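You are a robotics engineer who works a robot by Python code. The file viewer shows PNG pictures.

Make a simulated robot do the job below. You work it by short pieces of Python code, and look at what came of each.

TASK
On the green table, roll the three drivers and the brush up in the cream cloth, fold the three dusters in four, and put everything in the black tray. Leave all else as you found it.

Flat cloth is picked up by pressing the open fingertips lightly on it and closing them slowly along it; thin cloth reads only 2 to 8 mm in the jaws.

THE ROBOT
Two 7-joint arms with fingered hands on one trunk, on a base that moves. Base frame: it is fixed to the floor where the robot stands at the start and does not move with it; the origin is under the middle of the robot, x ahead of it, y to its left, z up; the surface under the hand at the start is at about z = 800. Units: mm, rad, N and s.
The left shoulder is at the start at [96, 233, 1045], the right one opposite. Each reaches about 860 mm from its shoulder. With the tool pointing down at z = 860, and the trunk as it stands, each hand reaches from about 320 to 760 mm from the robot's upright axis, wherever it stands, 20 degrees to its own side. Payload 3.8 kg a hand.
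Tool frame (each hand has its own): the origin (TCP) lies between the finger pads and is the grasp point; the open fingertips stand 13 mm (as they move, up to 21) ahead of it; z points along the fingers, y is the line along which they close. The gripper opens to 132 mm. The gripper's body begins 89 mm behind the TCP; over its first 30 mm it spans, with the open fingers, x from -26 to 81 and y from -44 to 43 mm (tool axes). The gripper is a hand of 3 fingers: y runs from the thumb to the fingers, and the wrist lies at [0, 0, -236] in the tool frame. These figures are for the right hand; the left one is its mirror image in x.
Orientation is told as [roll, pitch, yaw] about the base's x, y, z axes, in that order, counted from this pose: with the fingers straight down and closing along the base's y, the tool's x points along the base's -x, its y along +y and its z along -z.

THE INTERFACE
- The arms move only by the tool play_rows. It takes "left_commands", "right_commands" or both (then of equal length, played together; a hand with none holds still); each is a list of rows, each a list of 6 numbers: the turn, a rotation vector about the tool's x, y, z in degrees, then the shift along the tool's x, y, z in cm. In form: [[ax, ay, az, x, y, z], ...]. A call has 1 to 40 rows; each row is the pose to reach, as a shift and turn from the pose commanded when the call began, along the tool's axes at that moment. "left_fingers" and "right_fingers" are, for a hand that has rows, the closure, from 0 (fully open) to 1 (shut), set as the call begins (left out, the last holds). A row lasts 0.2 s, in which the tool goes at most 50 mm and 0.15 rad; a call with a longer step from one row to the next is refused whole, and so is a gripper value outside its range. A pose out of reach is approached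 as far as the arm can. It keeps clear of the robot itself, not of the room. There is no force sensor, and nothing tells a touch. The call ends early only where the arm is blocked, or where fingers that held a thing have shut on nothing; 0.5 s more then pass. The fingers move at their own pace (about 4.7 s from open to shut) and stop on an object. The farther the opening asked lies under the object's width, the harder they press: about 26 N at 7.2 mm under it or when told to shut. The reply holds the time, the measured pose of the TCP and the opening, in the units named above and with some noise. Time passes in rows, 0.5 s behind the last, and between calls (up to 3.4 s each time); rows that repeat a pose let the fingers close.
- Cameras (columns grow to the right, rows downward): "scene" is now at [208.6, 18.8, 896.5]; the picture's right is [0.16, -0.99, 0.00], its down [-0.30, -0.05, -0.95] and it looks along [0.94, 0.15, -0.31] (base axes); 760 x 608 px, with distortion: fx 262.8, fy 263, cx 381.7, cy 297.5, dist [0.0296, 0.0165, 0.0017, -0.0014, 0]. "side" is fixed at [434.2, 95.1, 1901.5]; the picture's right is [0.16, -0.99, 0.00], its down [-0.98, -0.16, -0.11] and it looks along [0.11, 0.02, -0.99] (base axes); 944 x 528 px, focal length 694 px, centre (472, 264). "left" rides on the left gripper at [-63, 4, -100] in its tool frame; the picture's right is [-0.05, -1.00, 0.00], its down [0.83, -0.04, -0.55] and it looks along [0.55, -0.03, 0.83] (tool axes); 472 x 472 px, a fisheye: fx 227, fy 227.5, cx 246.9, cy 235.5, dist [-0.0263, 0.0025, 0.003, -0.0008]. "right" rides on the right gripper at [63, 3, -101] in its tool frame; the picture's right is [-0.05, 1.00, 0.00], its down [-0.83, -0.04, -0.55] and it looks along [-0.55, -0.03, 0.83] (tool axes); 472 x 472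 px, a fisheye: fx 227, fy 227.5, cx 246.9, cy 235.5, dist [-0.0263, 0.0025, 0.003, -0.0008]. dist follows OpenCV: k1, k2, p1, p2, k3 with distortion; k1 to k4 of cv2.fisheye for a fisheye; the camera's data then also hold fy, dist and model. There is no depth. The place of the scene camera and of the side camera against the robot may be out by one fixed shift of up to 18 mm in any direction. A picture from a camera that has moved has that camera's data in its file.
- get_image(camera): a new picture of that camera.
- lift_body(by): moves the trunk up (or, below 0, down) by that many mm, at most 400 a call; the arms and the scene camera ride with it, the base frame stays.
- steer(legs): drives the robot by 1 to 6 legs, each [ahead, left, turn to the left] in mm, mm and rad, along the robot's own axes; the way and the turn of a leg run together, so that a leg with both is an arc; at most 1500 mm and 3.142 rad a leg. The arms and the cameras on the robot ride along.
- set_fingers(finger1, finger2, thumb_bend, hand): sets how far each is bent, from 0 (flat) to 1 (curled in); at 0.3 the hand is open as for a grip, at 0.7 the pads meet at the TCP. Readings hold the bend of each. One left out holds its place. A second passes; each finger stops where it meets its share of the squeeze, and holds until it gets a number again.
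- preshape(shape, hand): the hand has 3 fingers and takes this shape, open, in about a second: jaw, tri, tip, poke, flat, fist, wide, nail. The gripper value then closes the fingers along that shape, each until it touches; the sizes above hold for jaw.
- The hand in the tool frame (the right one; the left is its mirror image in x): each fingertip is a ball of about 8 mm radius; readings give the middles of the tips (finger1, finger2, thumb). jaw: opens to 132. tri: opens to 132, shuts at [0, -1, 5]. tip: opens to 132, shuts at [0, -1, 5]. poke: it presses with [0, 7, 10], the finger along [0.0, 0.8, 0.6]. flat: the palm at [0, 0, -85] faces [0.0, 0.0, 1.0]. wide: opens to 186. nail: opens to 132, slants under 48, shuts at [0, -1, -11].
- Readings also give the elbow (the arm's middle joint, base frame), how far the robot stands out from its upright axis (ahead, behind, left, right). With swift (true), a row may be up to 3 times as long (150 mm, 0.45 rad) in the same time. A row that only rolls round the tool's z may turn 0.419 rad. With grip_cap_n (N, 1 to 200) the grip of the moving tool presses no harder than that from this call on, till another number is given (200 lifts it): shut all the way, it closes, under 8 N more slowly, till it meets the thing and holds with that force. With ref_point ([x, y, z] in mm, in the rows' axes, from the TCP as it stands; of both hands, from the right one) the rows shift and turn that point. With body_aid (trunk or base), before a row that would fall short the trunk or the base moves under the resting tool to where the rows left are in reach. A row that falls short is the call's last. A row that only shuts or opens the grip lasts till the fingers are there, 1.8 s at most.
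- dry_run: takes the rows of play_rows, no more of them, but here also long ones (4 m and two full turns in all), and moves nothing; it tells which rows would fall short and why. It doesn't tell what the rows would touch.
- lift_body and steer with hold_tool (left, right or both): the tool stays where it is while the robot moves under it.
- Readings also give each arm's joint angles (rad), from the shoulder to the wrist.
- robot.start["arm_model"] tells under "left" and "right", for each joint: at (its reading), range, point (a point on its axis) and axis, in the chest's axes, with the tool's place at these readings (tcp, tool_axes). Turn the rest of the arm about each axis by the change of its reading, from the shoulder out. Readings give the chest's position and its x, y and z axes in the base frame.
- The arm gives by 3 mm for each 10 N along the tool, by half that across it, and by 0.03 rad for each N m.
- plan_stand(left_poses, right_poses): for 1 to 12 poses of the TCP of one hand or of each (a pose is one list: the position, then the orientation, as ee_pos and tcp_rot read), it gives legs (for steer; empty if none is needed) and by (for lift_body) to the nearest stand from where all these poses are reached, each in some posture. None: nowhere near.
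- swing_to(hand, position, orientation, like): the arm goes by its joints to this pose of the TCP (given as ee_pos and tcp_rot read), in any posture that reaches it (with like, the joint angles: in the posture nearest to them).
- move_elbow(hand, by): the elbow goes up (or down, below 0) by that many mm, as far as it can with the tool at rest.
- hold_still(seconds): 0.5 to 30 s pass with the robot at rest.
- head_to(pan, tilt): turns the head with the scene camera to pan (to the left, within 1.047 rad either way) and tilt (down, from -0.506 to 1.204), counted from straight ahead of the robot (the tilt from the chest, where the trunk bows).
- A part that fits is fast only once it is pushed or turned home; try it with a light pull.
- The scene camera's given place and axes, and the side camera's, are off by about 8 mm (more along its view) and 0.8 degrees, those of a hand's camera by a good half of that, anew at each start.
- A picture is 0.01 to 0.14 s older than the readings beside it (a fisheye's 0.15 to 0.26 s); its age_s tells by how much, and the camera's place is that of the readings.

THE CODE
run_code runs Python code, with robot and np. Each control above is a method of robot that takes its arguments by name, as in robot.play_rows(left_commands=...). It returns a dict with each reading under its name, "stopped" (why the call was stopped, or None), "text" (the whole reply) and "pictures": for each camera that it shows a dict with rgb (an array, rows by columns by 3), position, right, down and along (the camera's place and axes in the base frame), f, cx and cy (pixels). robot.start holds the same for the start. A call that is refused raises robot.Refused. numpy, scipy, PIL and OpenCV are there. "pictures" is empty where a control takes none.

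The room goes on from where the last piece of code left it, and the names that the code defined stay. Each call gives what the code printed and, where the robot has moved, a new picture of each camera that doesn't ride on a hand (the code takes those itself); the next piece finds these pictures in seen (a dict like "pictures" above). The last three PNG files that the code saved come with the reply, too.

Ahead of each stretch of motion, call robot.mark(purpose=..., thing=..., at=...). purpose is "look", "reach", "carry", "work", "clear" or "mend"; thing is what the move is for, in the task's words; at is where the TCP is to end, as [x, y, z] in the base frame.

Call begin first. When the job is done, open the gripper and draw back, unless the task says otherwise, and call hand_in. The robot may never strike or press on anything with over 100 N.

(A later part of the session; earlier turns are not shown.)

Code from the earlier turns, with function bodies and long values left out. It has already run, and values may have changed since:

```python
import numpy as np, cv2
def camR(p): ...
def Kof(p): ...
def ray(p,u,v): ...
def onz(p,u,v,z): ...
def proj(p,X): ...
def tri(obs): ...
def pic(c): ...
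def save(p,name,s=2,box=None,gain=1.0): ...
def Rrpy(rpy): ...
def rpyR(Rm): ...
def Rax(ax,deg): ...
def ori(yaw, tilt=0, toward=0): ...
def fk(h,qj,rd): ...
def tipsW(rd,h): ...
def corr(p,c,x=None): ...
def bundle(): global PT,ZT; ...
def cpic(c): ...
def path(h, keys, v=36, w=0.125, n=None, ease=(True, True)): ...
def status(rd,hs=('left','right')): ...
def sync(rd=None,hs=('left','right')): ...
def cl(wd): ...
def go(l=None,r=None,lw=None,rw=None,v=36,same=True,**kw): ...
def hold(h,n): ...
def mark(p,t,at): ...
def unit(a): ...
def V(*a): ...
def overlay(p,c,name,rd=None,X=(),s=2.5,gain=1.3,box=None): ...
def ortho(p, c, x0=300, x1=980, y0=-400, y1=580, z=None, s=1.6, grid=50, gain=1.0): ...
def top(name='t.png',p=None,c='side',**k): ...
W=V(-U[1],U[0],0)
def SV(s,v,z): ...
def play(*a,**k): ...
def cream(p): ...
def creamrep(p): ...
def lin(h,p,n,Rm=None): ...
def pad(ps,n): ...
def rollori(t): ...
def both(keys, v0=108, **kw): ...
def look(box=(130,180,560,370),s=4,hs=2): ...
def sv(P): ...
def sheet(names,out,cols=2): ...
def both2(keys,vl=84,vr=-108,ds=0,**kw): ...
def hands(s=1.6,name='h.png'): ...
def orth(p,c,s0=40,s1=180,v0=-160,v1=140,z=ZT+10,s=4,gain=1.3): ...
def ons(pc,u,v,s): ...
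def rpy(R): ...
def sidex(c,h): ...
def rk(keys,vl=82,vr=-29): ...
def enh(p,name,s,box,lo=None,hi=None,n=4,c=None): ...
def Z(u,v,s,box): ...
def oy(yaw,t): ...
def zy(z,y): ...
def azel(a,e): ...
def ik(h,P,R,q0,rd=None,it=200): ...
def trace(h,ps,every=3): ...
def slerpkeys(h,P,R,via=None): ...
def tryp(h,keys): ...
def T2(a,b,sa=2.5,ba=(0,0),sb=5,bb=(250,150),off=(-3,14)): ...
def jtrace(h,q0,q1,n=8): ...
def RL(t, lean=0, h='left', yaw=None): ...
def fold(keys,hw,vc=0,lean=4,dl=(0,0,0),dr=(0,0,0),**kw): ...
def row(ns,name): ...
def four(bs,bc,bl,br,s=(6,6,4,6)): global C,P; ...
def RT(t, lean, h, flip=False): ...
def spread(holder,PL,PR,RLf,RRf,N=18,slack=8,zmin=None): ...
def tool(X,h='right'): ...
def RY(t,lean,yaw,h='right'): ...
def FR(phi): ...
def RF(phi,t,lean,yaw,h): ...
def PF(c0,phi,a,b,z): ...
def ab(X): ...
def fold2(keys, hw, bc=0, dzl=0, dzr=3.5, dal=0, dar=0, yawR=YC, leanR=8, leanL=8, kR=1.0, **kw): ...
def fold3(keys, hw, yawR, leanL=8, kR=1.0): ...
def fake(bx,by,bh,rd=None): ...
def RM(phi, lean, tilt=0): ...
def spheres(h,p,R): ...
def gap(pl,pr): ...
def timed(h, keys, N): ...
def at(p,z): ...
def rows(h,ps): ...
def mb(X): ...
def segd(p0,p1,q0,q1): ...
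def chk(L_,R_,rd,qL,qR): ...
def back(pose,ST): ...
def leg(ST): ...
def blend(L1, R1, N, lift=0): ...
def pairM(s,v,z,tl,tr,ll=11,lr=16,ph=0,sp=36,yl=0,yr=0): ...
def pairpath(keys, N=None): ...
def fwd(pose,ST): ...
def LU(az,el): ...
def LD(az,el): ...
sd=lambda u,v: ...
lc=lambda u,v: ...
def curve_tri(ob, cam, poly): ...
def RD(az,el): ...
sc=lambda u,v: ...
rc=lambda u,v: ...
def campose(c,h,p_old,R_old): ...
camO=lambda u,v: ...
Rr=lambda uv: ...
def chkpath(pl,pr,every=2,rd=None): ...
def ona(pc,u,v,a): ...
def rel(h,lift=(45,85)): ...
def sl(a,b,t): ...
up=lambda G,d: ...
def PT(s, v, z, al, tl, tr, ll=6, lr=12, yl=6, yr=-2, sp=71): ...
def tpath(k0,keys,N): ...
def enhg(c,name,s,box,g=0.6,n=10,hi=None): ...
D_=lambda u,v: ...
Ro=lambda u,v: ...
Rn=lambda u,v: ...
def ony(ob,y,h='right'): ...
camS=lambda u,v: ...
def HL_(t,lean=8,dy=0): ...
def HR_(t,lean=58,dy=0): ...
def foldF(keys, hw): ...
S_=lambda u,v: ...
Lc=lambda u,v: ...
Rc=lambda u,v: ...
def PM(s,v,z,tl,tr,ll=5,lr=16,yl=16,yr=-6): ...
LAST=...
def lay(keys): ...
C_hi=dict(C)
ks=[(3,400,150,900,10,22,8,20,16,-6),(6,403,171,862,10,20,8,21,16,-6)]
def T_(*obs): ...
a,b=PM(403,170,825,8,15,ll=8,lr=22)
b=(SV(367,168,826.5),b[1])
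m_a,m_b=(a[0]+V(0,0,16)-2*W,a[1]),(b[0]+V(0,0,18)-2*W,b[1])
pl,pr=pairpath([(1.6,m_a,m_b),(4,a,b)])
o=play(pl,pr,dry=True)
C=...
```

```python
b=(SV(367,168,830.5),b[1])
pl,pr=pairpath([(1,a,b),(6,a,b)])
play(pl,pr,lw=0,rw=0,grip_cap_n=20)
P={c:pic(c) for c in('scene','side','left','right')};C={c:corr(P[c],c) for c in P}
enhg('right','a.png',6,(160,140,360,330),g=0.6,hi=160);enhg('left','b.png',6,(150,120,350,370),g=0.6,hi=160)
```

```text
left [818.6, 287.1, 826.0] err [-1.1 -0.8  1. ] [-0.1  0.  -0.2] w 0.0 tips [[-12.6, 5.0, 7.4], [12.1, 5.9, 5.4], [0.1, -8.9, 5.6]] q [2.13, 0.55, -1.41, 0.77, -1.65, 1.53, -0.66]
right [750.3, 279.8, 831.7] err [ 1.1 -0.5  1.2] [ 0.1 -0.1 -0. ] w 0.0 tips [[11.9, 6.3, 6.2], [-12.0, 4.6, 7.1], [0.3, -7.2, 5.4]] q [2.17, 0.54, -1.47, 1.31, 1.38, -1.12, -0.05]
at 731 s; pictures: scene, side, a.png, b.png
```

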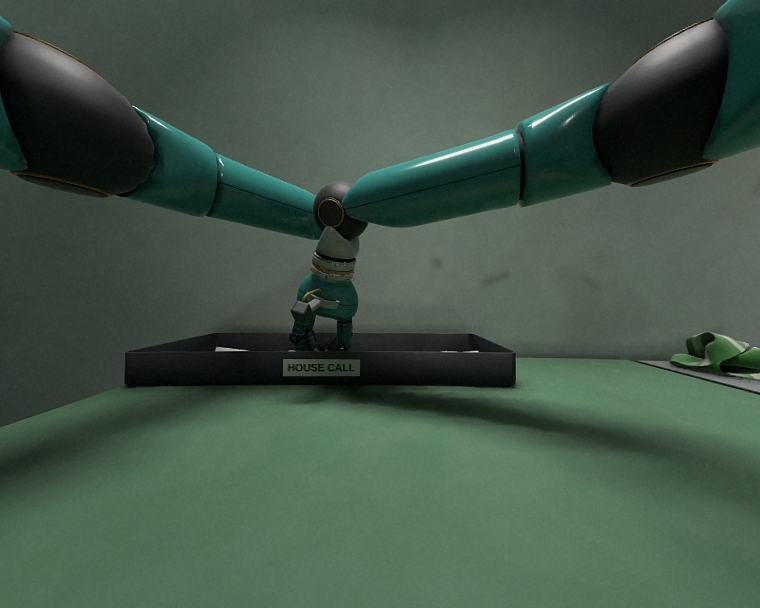

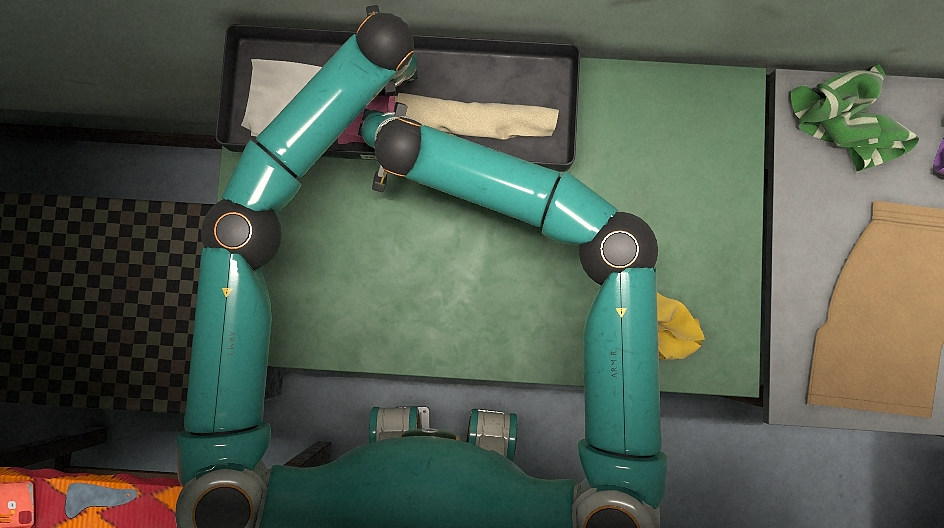

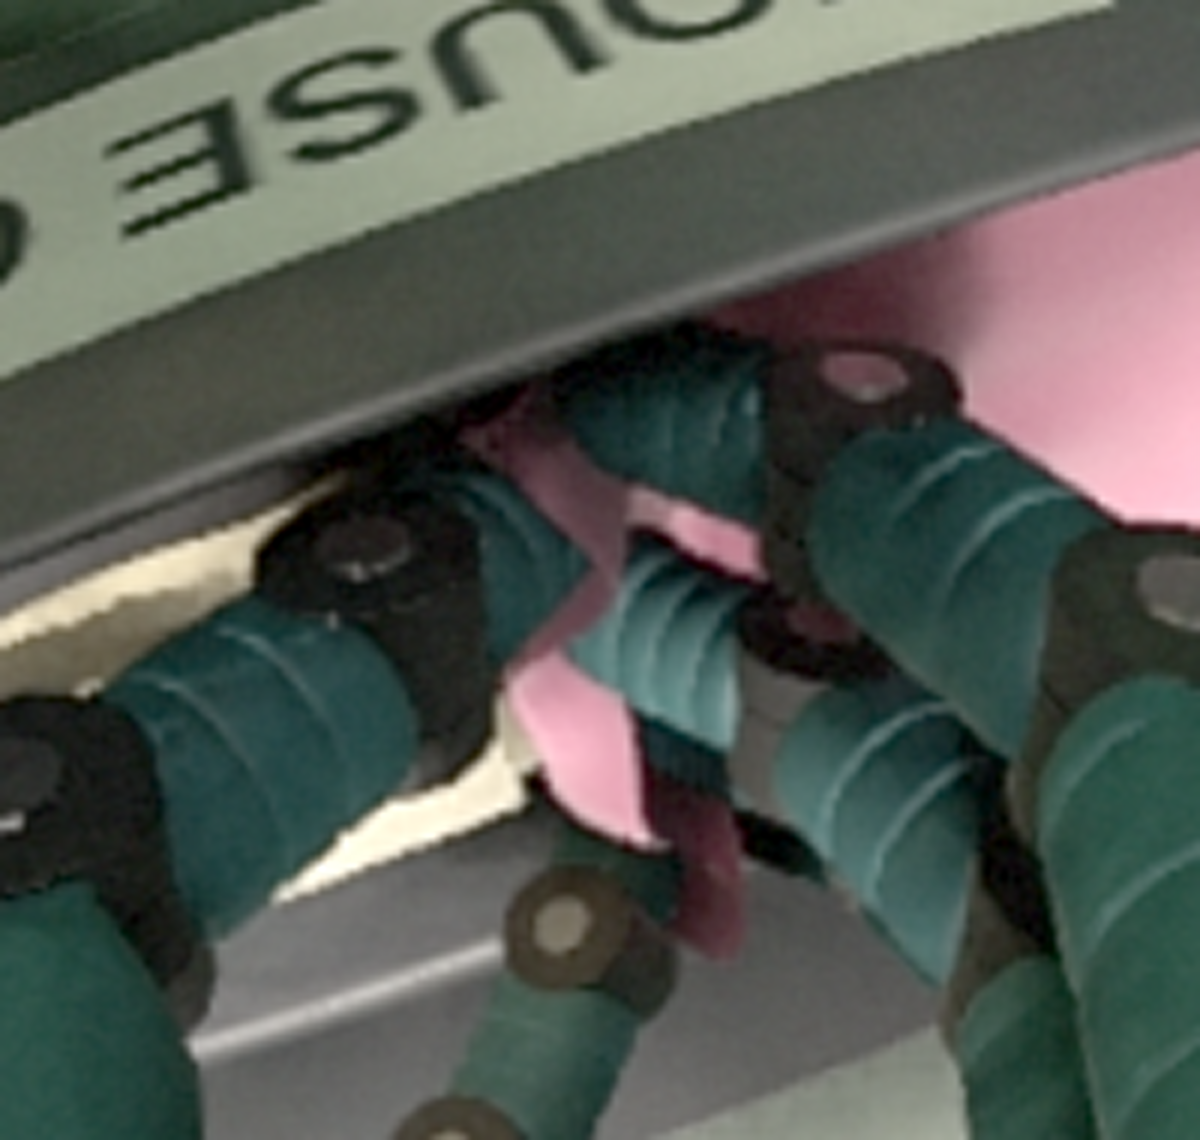

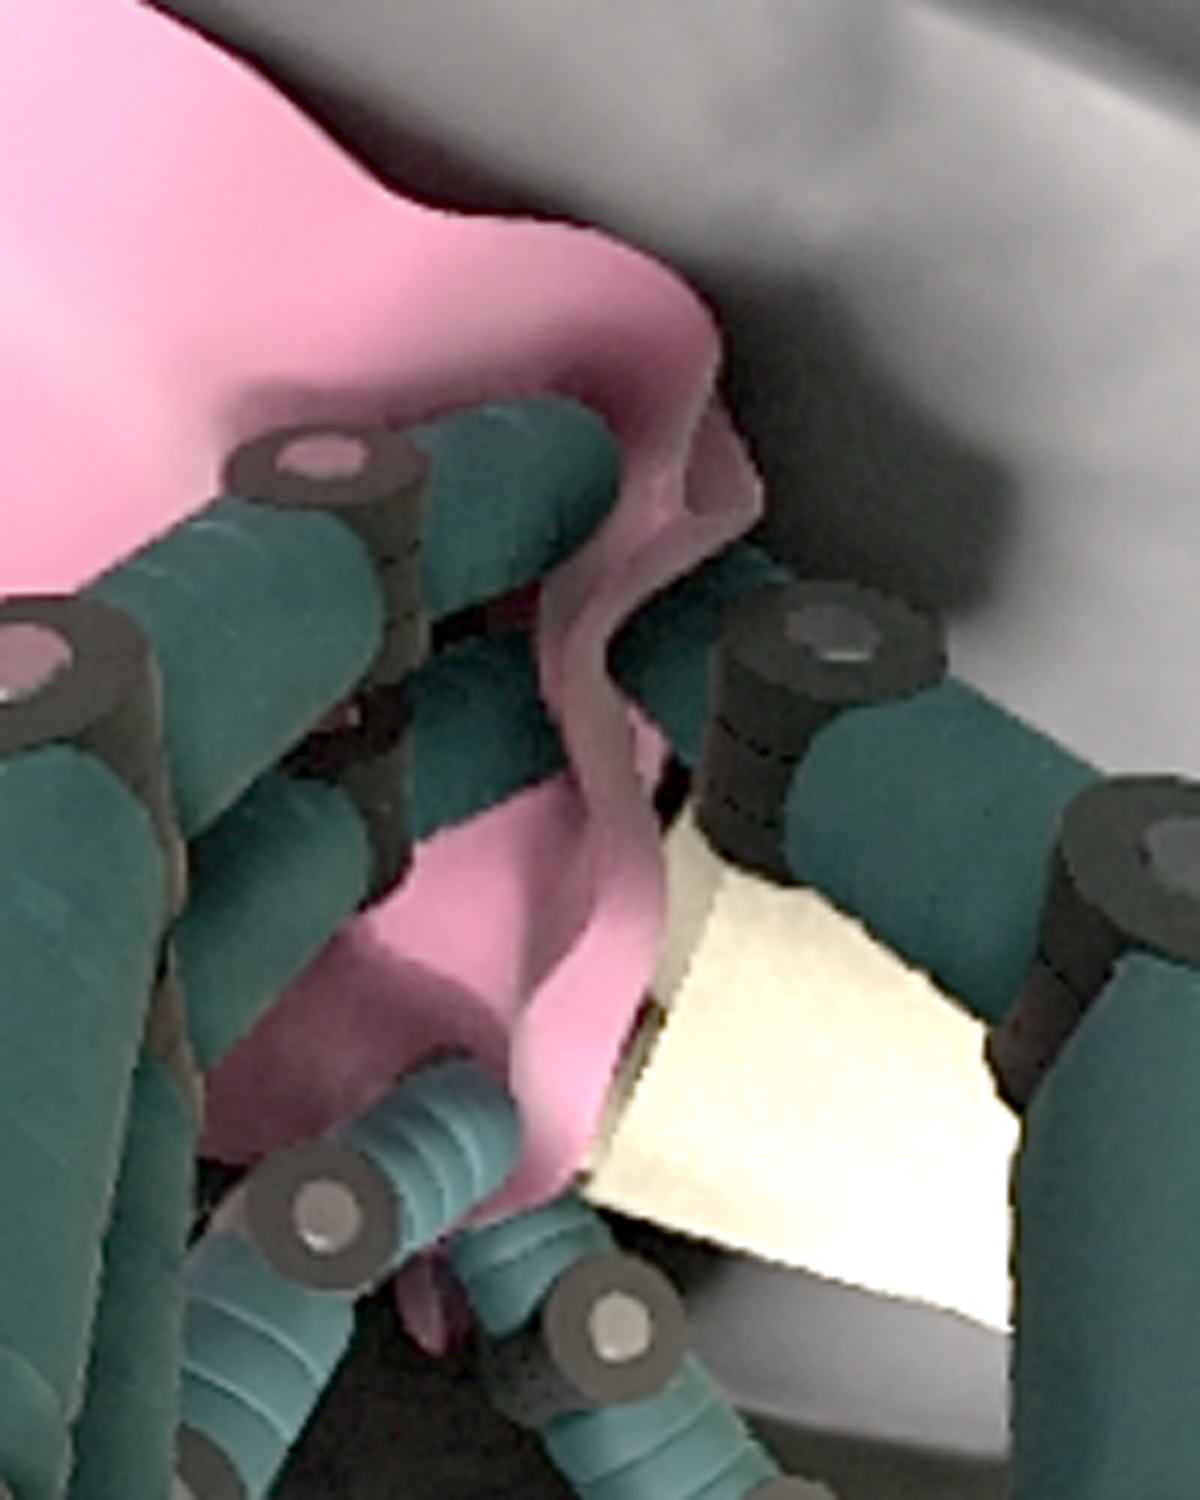

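```python
ks=[(2.5,403,180,856,9,18,8,21,16,-6),(5.5,404,215,900,10,23,8,20,16,-6),(8.5,404,262,942,10,28,8,20,16,-6),(11.5,404,303,962,10,30,8,20,16,-6)]
pl,pr=lay(ks);chkpath(pl,pr,3)
o=play(pl,pr,dry=True)
if 'every row' in o['text']:
    mark('mend','pink duster',pl[-1][0])
    play(pl,pr)
    four((220,20,480,190),(230,260,340,370),(100,60,380,360),(130,60,410,360),s=(4,8,3,3))
```

```text
2 d 70 Lq4 0.75 q6 1.59 e 0.000 | Rq4 1.27 e 0.000 | arms 85 hands 11 q7 [-0.7 -0.1] Rq6 -1.13
5 d 70 Lq4 0.76 q6 1.65 e 0.000 | Rq4 1.15 e 0.000 | arms 90 hands 10 q7 [-0.8 -0.1] Rq6 -1.13
8 d 70 Lq4 0.74 q6 1.70 e 0.000 | Rq4 0.97 e 0.000 | arms 95 hands 9 q7 [-0.9 -0.2] Rq6 -1.12
11 d 70 Lq4 0.72 q6 1.71 e 0.000 | Rq4 0.78 e 0.000 | arms 93 hands 9 q7 [-0.9 -0.2] Rq6 -1.12
every row is in reach
left fingertips at the last pose, as now bent (base frame): [[820.0, 430.0, 958.0], [797.0, 423.0, 955.0], [813.0, 413.0, 956.0]]
right fingertips at the last pose, as now bent (base frame): [[732.0, 426.0, 961.0], [754.0, 419.0, 965.0], [742.0, 411.0, 958.0]]
left [809.5, 420.4, 962.2] err [-0.7 -0.1  0.2] [-0.2  0.1  0.1] w 0.0 tips [[-12.6, 5.0, 7.4], [12.1, 5.9, 5.4], [0.2, -9.2, 4.7]] q [2.28, 0.79, -1.39, 0.72, -1.62, 1.72, -0.93]
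right [741.0, 414.7, 965.8] err [ 0.2 -0.4  0.3] [-0.1  0.2 -0.1] w 0.0 tips [[12.6, 4.8, 6.1], [-11.8, 4.2, 6.1], [0.3, -7.2, 5.4]] q [2.34, 0.23, -1.25, 0.78, 1.57, -1.13, -0.24]
at 735 s; pictures: scene, side, a.png, b.png
```

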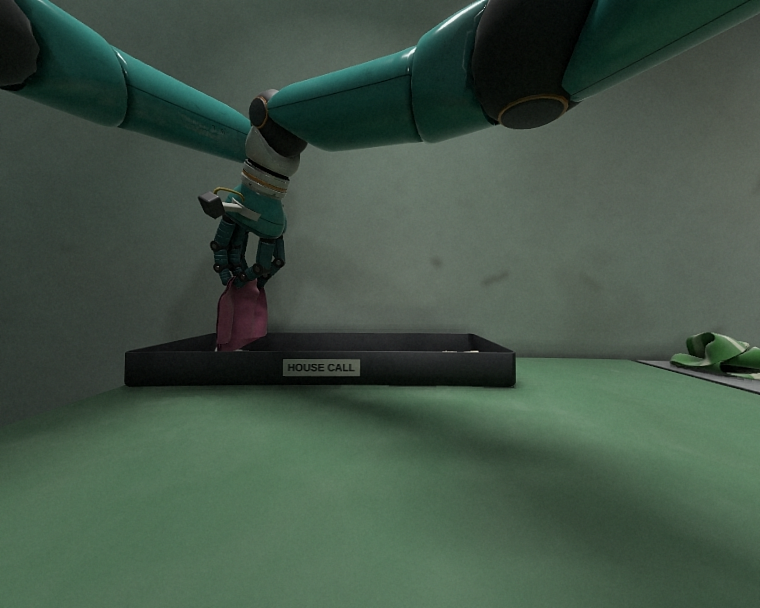

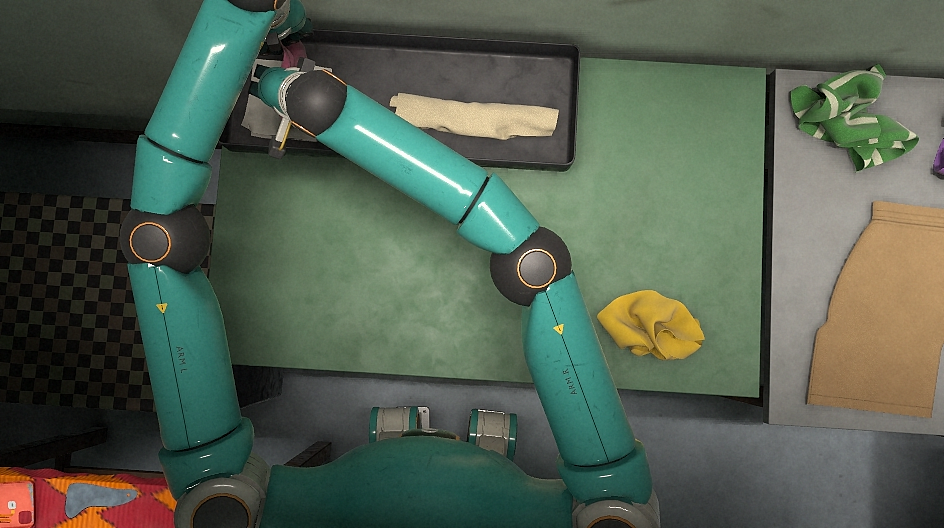

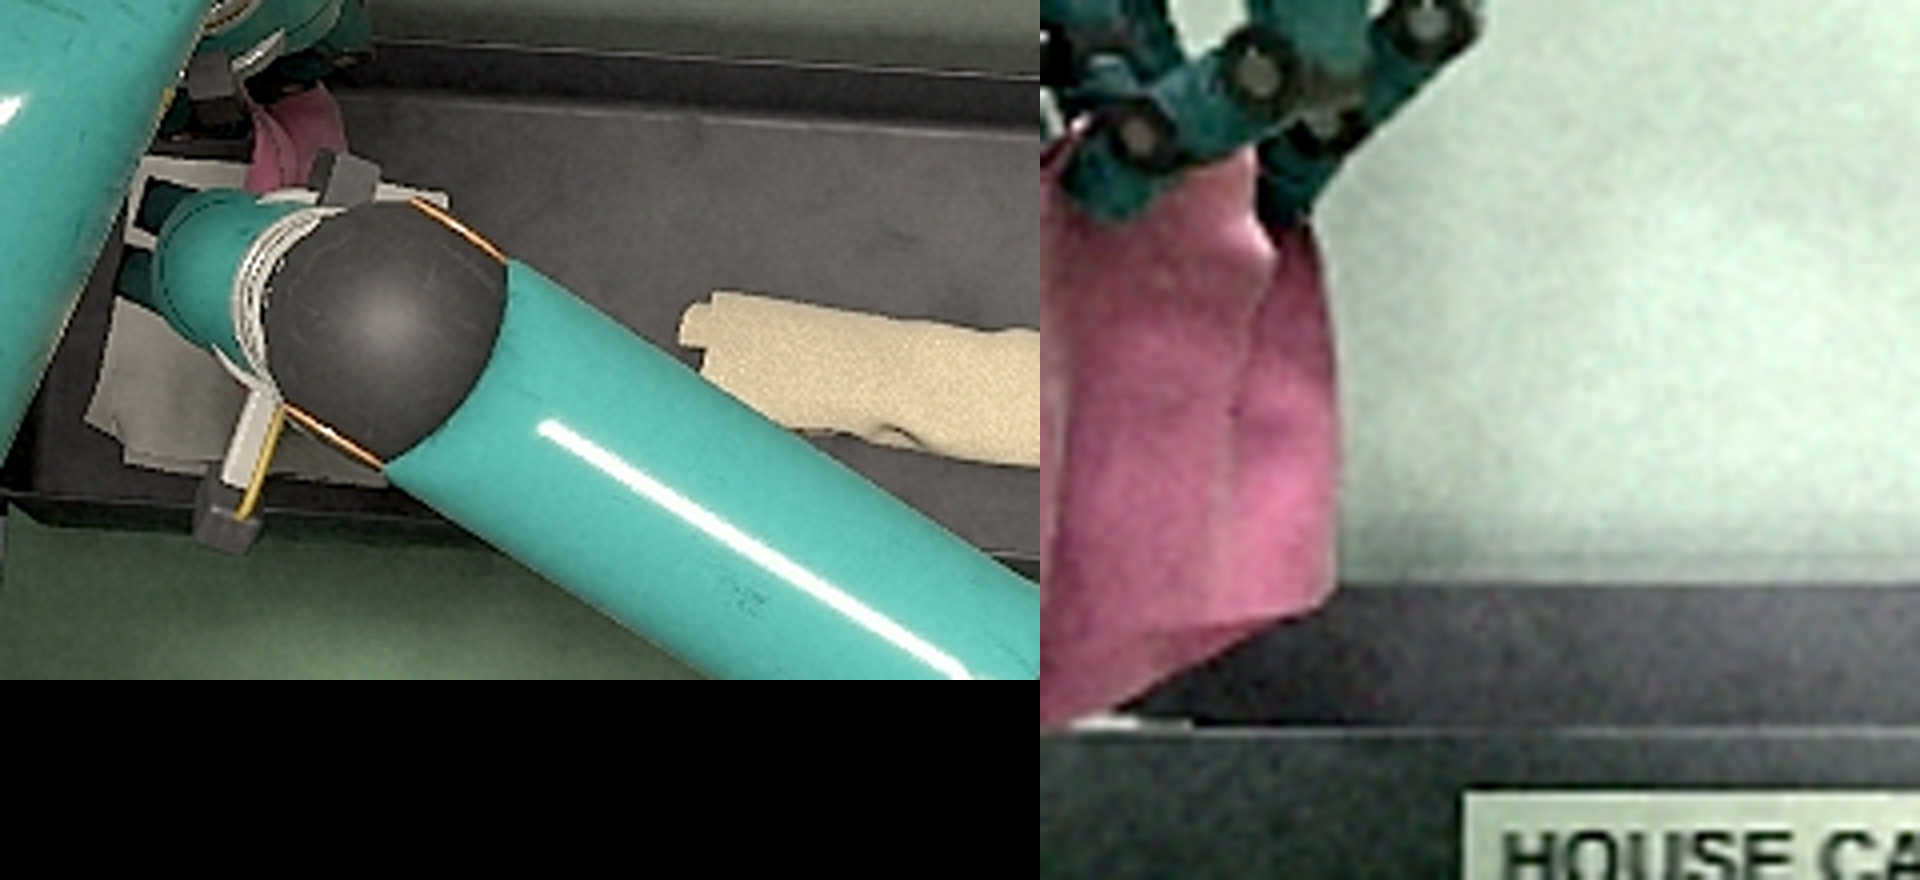

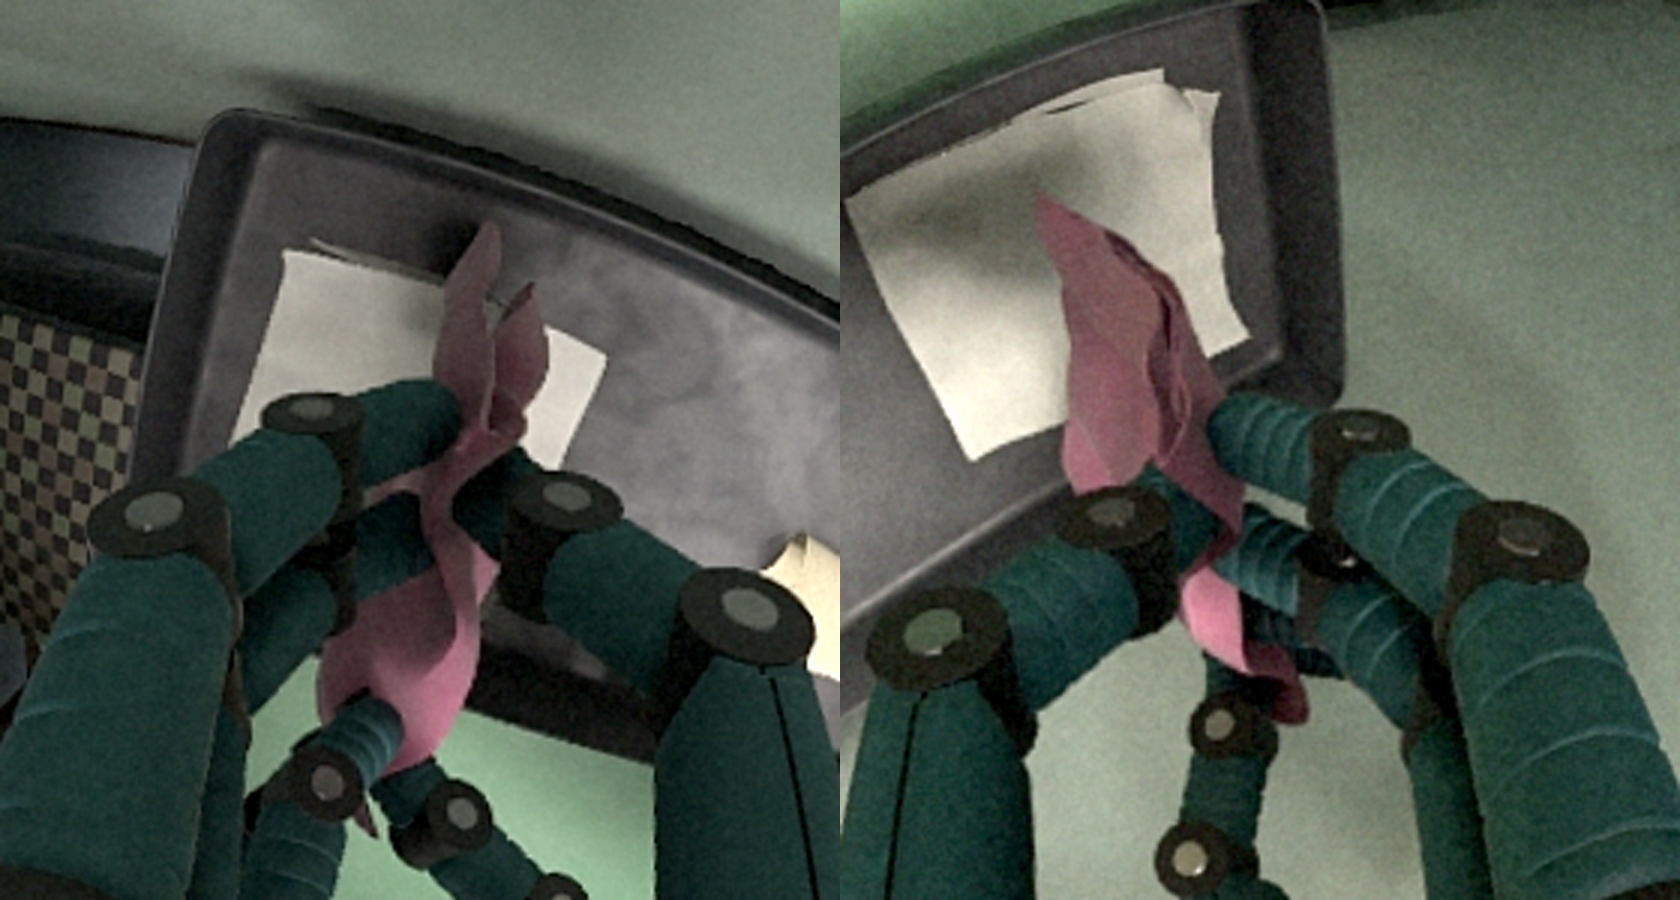

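```python
enh(P['scene'],'a.png',12,(200,270,290,360),n=8,c='scene');enhg('left','b.png',8,(220,120,320,240),g=0.7,hi=170);enhg('right','c.png',8,(170,110,290,250),g=0.7,hi=170)
print(T_((C['scene'],266.9,335),(C['left'],276.7,155)))
for z in(835,845,855): print(z,sv(onz(C['left'],265,134,z)),sv(onz(C['right'],130+198/3,60+192/3,z)))
```

```text
(array([473.4, 298.3, 855.9]), array([0.3, 0.3]))
835 [489.  316.9 835. ] [356.4 323.9 835. ]
845 [488.6 316.4 845. ] [352.3 321.2 845. ]
855 [488.3 315.8 855. ] [348.2 318.4 855. ]
at 749 s; pictures: a.png, b.png, c.png
```

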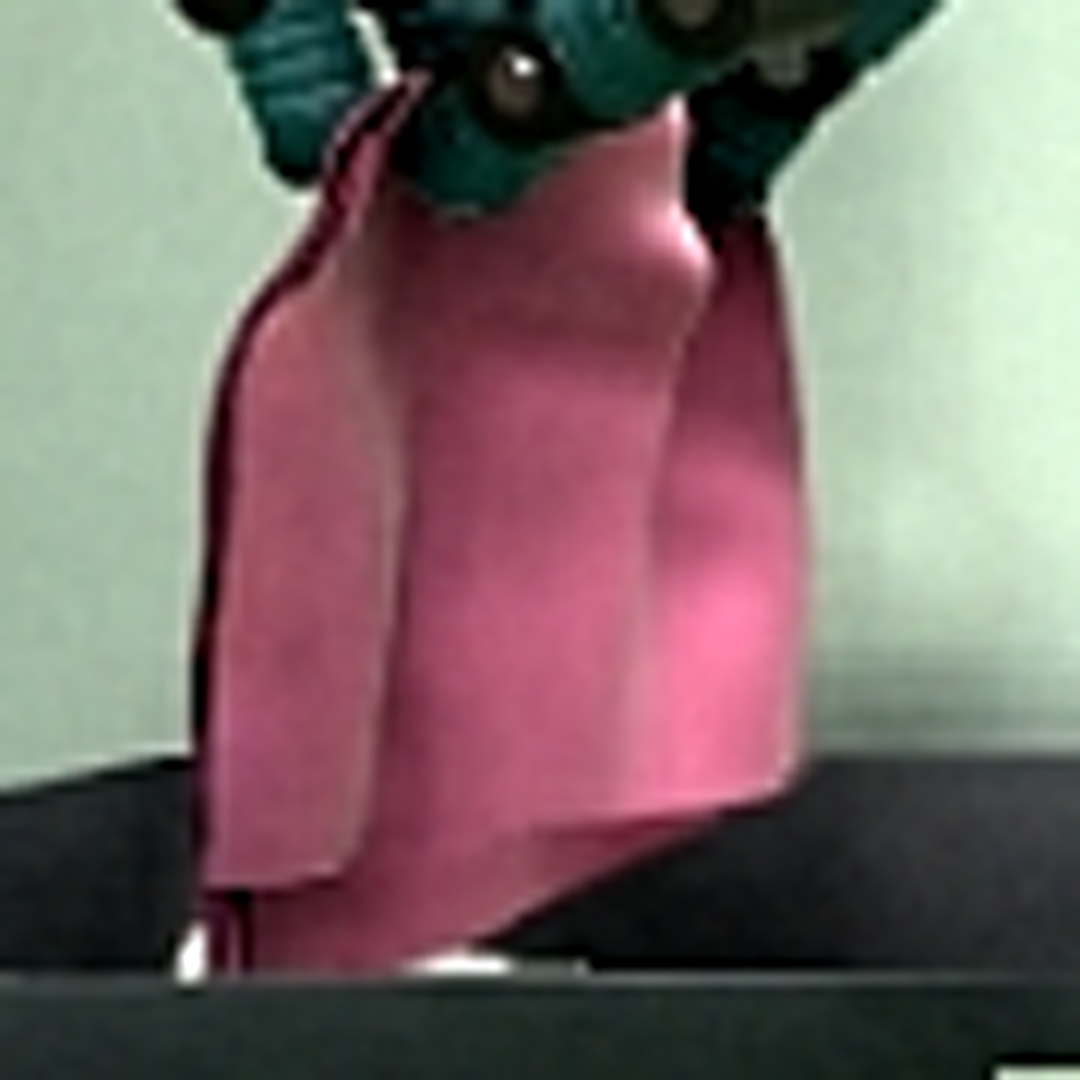

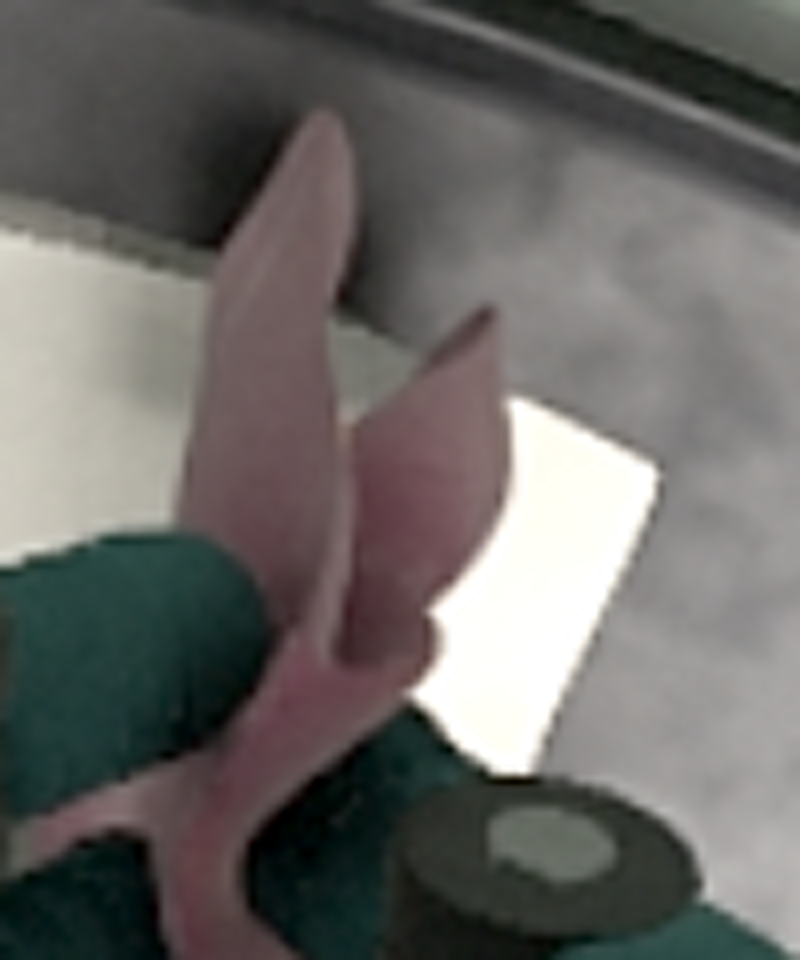

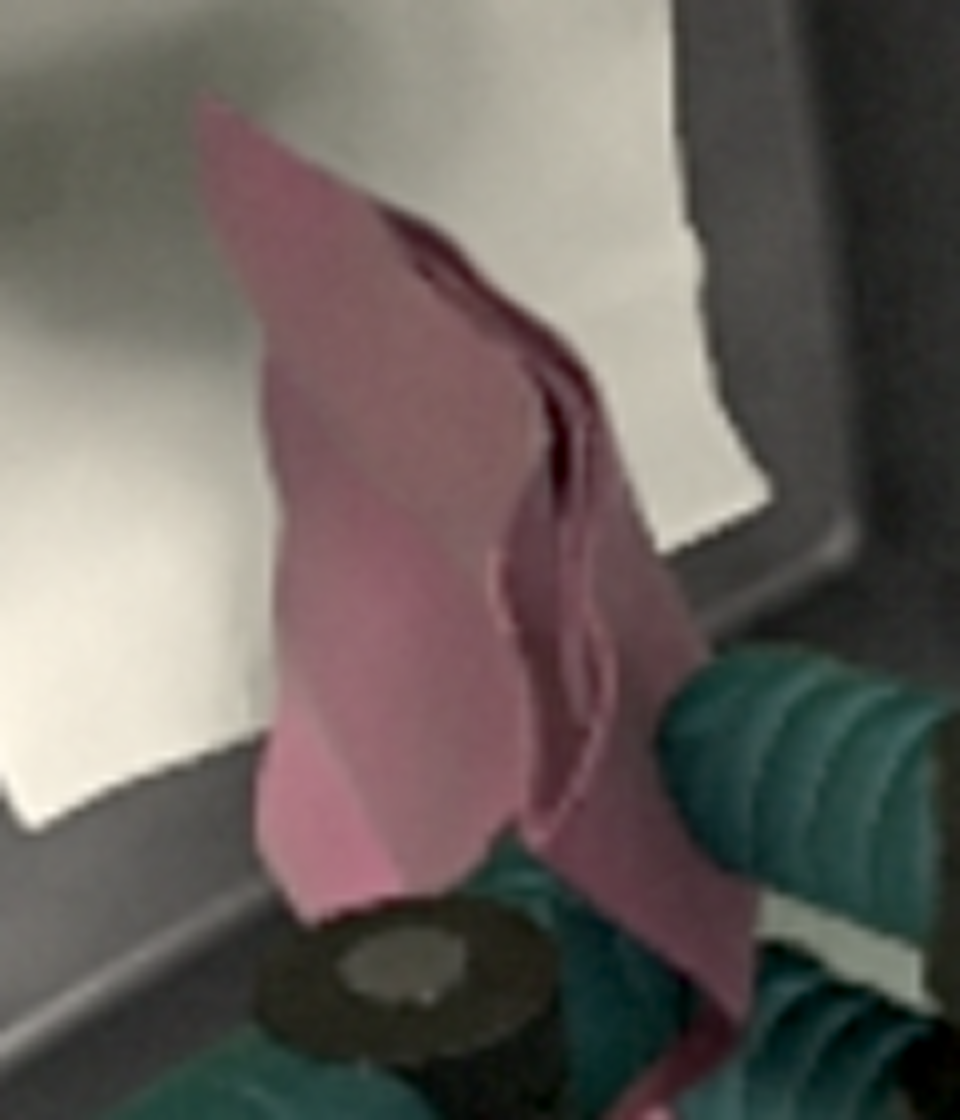

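```python
pl,pr=lay([(2,404,300,990,10,30,8,20,16,-6)])
mark('look','pink duster',pl[-1][0])
play(pl,pr)
P={c:pic(c) for c in('scene','left','right')};C={c:corr(P[c],c) for c in P}
enh(P['scene'],'a.png',12,(200,260,290,360),n=5,c='scene');enhg('right','c.png',8,(170,110,290,250),g=0.7,hi=170,n=3);enhg('left','b.png',8,(220,120,320,240),g=0.7,hi=170,n=2)
```

```text
left [809.4, 417.8, 990.5] err [-1.1  0.3  0.5] [-0.1  0.1 -0. ] w 0.0 tips [[-12.6, 5.0, 7.4], [11.9, 4.9, 6.3], [-0.3, -8.0, 5.3]] q [2.33, 0.75, -1.4, 0.63, -1.63, 1.76, -0.98]
right [740.8, 411.7, 994.7] err [-0.3 -0.4  1.2] [-0.1  0.2 -0.1] w 0.0 tips [[12.6, 4.8, 6.1], [-11.8, 4.2, 6.1], [0.3, -7.2, 5.4]] q [2.39, 0.23, -1.25, 0.73, 1.61, -1.16, -0.27]
at 756 s; pictures: scene, side, a.png, c.png, b.png
```

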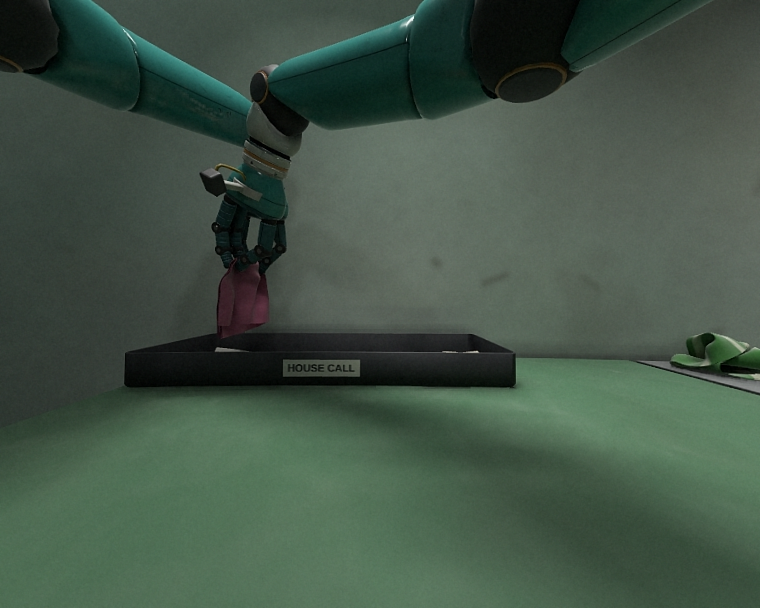

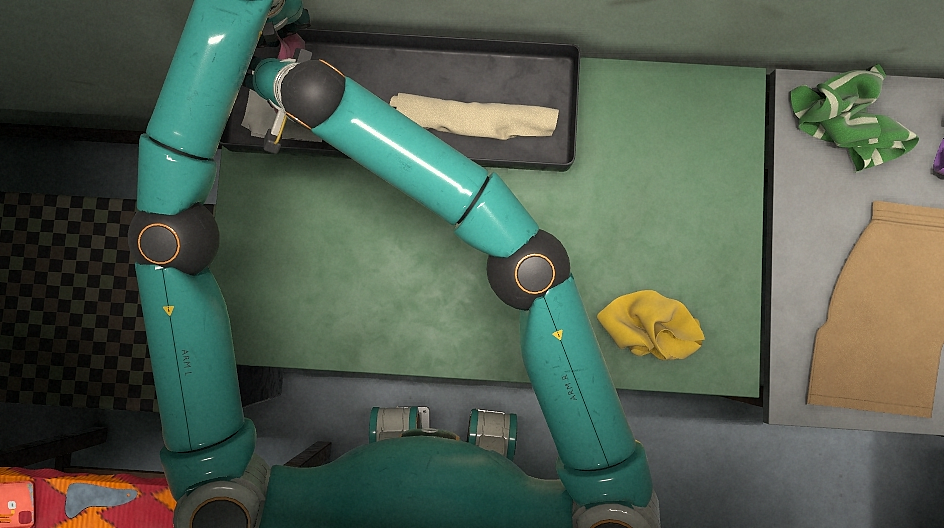

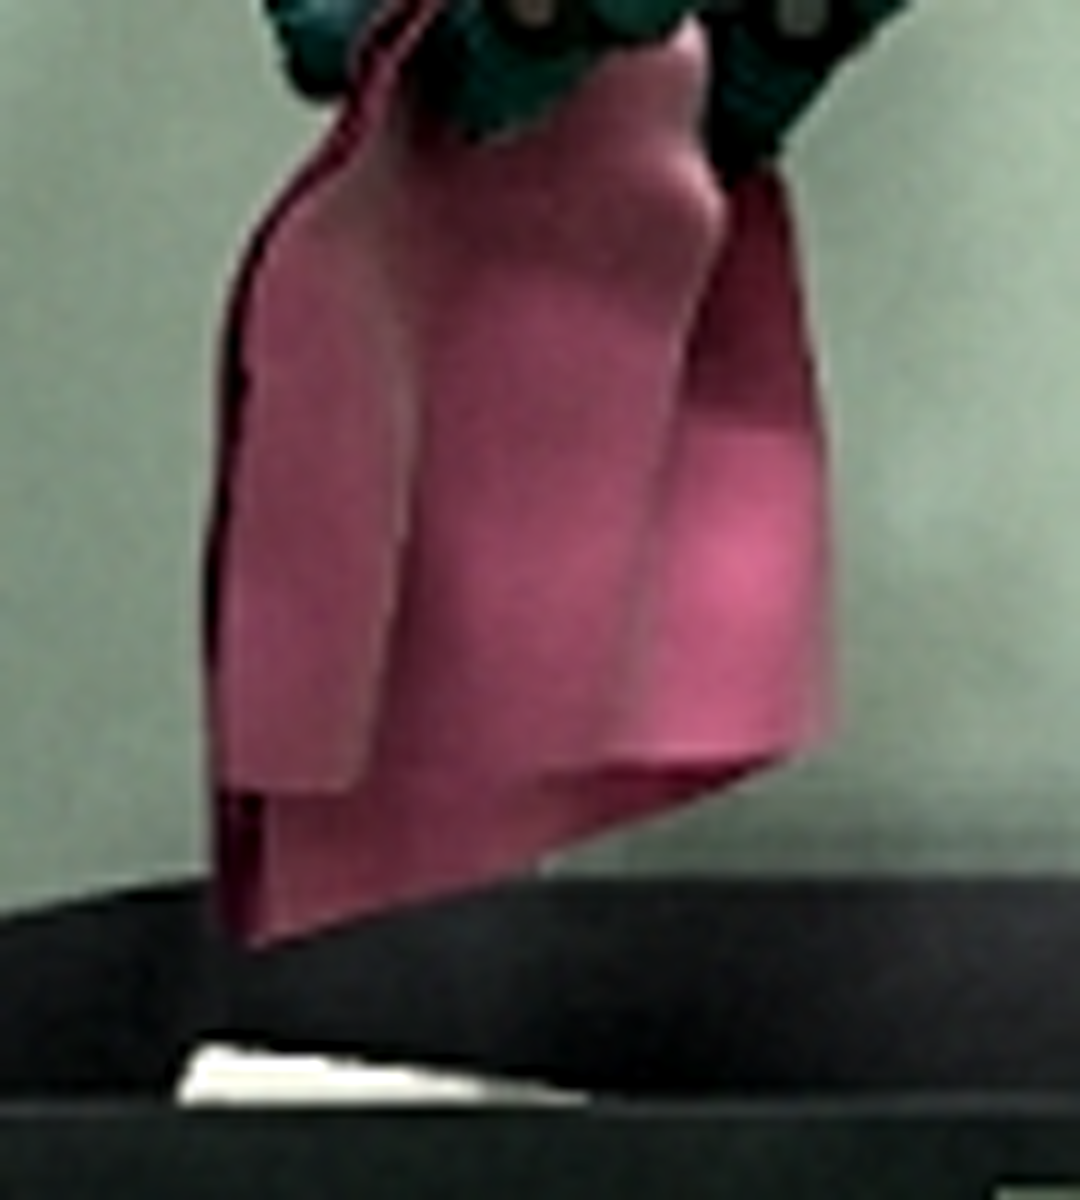

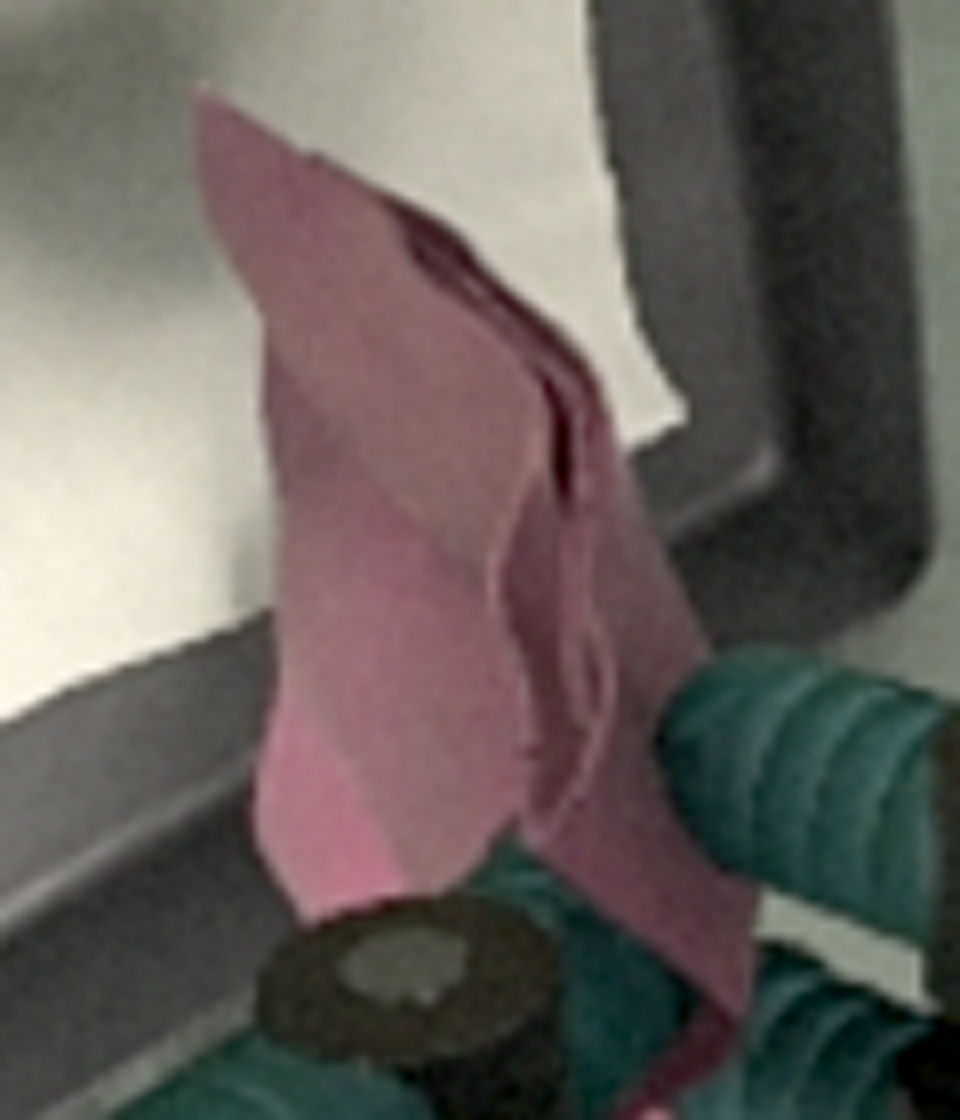

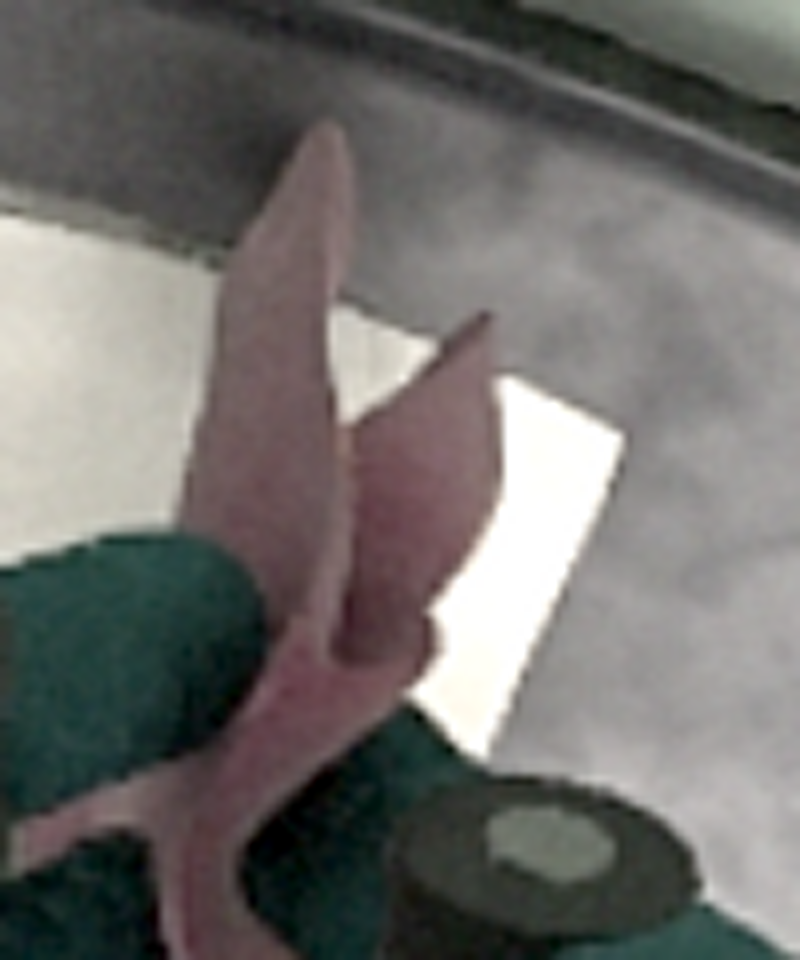

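```python
qL=np.array(LAST['left_joint angles']);qR=np.array(LAST['right_joint angles'])
for v,z in[(285,838),(255,880),(170,935)]:
  for tl,tr,lr in[(-15,5,22),(-20,0,22),(-25,-8,22),(-30,-15,22),(-15,0,30),(-20,-10,30)]:
    a,b=PM(404,v,z,tl,tr,ll=8,lr=lr)
    print(v,z,tl,tr,lr,chk(a,b,LAST,qL,qR))
```

```text
285 838 -15 5 22 Lq4 0.88 q6 1.41 e 0.000 | Rq4 0.14 e 0.026 | arms 106 hands 11
285 838 -20 0 22 Lq4 0.86 q6 1.40 e 0.000 | Rq4 0.33 e 0.063 | arms 102 hands 11
285 838 -25 -8 22 Lq4 0.83 q6 1.39 e 0.000 | Rq4 0.33 e 0.126 | arms 88 hands 11
285 838 -30 -15 22 Lq4 0.80 q6 1.39 e 0.000 | Rq4 0.33 e 0.180 | arms 76 hands 11
285 838 -15 0 30 Lq4 0.88 q6 1.41 e 0.000 | Rq4 0.19 e 0.003 | arms 97 hands 17
285 838 -20 -10 30 Lq4 0.86 q6 1.40 e 0.000 | Rq4 0.35 e 0.080 | arms 75 hands 18
255 880 -15 5 22 Lq4 0.88 q6 1.47 e 0.000 | Rq4 0.58 e 0.000 | arms 109 hands 11
255 880 -20 0 22 Lq4 0.87 q6 1.45 e 0.000 | Rq4 0.19 e 0.005 | arms 107 hands 11
255 880 -25 -8 22 Lq4 0.86 q6 1.44 e 0.000 | Rq4 0.33 e 0.068 | arms 95 hands 11
255 880 -30 -15 22 Lq4 0.84 q6 1.42 e 0.000 | Rq4 0.33 e 0.120 | arms 85 hands 11
255 880 -15 0 30 Lq4 0.88 q6 1.47 e 0.000 | Rq4 0.70 e 0.000 | arms 102 hands 17
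255 880 -20 -10 30 Lq4 0.87 q6 1.45 e 0.000 | Rq4 0.13 e 0.022 | arms 83 hands 18
170 935 -15 5 22 Lq4 0.78 q6 1.54 e 0.000 | Rq4 1.06 e 0.000 | arms 115 hands 11
170 935 -20 0 22 Lq4 0.81 q6 1.51 e 0.000 | Rq4 0.97 e 0.000 | arms 116 hands 11
170 935 -25 -8 22 Lq4 0.83 q6 1.48 e 0.000 | Rq4 0.79 e 0.000 | arms 107 hands 11
170 935 -30 -15 22 Lq4 0.84 q6 1.45 e 0.000 | Rq4 0.57 e 0.000 | arms 100 hands 11
170 935 -15 0 30 Lq4 0.78 q6 1.54 e 0.000 | Rq4 1.16 e 0.000 | arms 111 hands 17
170 935 -20 -10 30 Lq4 0.81 q6 1.51 e 0.000 | Rq4 0.99 e 0.000 | arms 97 hands 18
at 756 s; pictures: none, as the robot has not moved
```

```python
def lay2(keys):
    out=[]
    for k in keys:
        a,b=PM(*k[1:6],ll=8,lr=20,yl=16,yr=-6);dz,dv=k[6],k[7]
        out.append((k[0],(a[0]+V(0,0,-dz/2)+W*dv/2,a[1]),(b[0]+V(0,0,dz/2)-W*dv/2,b[1])))
    return pairpath(out)
ks=[(2.2,403,303,956,10,30,8,0),(4.2,403,300,939,10,30,9,0),(6.2,403,285,928,10,30,9,2),(8.4,403,258,915,11,30,8,4),(10.7,403,232,893,12,30,6,6),(13,403,212,864,14,29,3,8),(15,403,202,844,15,28,1,9),(17,403,197,832,15,27,0,9)]
pl,pr=lay2(ks);chkpath(pl,pr,4)
o=play(pl,pr,dry=True)
if 'every row' in o['text']:
    mark('mend','pink duster',pl[-1][0])
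    play(pl,pr)
    P={c:pic(c) for c in('scene','side','left','right')};C={c:corr(P[c],c) for c in P}
    enhg('right','a.png',4,(160,70,440,330),g=0.7,hi=200,n=2);enhg('left','b.png',4,(40,80,350,370),g=0.7,hi=200,n=2)
```

```text
3 d 71 Lq4 0.80 q6 1.68 e 0.000 | Rq4 0.84 e 0.000 | arms 94 hands 9 q7 [-0.9 -0.2] Rq6 -1.09
7 d 71 Lq4 0.82 q6 1.66 e 0.000 | Rq4 1.08 e 0.000 | arms 102 hands 9 q7 [-0.8 -0.1] Rq6 -1.05
11 d 70 Lq4 0.80 q6 1.62 e 0.000 | Rq4 1.27 e 0.000 | arms 105 hands 9 q7 [-0.7 -0.1] Rq6 -0.99
15 d 70 Lq4 0.77 q6 1.58 e 0.000 | Rq4 1.33 e 0.000 | arms 100 hands 10 q7 [-0.7 -0.1] Rq6 -0.96
16 d 70 Lq4 0.76 q6 1.58 e 0.000 | Rq4 1.33 e 0.000 | arms 99 hands 10 q7 [-0.7 -0.1] Rq6 -0.96
every row is in reach
left fingertips at the last pose, as now bent (base frame): [[827.0, 329.0, 829.0], [804.0, 321.0, 825.0], [820.0, 313.0, 826.0]]
right fingertips at the last pose, as now bent (base frame): [[739.0, 314.0, 830.0], [762.0, 309.0, 836.0], [750.0, 301.0, 828.0]]
left [816.4, 318.8, 832.0] err [-0.8 -0.5  0. ] [-0.3  0.2 -0.1] w 0.0 tips [[-12.6, 5.0, 7.4], [11.9, 4.9, 6.3], [-0.3, -8.0, 5.3]] q [2.14, 0.56, -1.46, 0.78, -1.7, 1.58, -0.68]
right [749.5, 304.3, 835.7] err [ 1.  -0.5  0.2] [ 0.3 -0.  -0.2] w 0.0 tips [[12.6, 4.8, 6.1], [-11.8, 4.2, 6.1], [0.3, -7.2, 5.4]] q [2.1, 0.57, -1.4, 1.33, 1.4, -0.96, -0.05]
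at 764 s; pictures: scene, side, a.png, b.png
```

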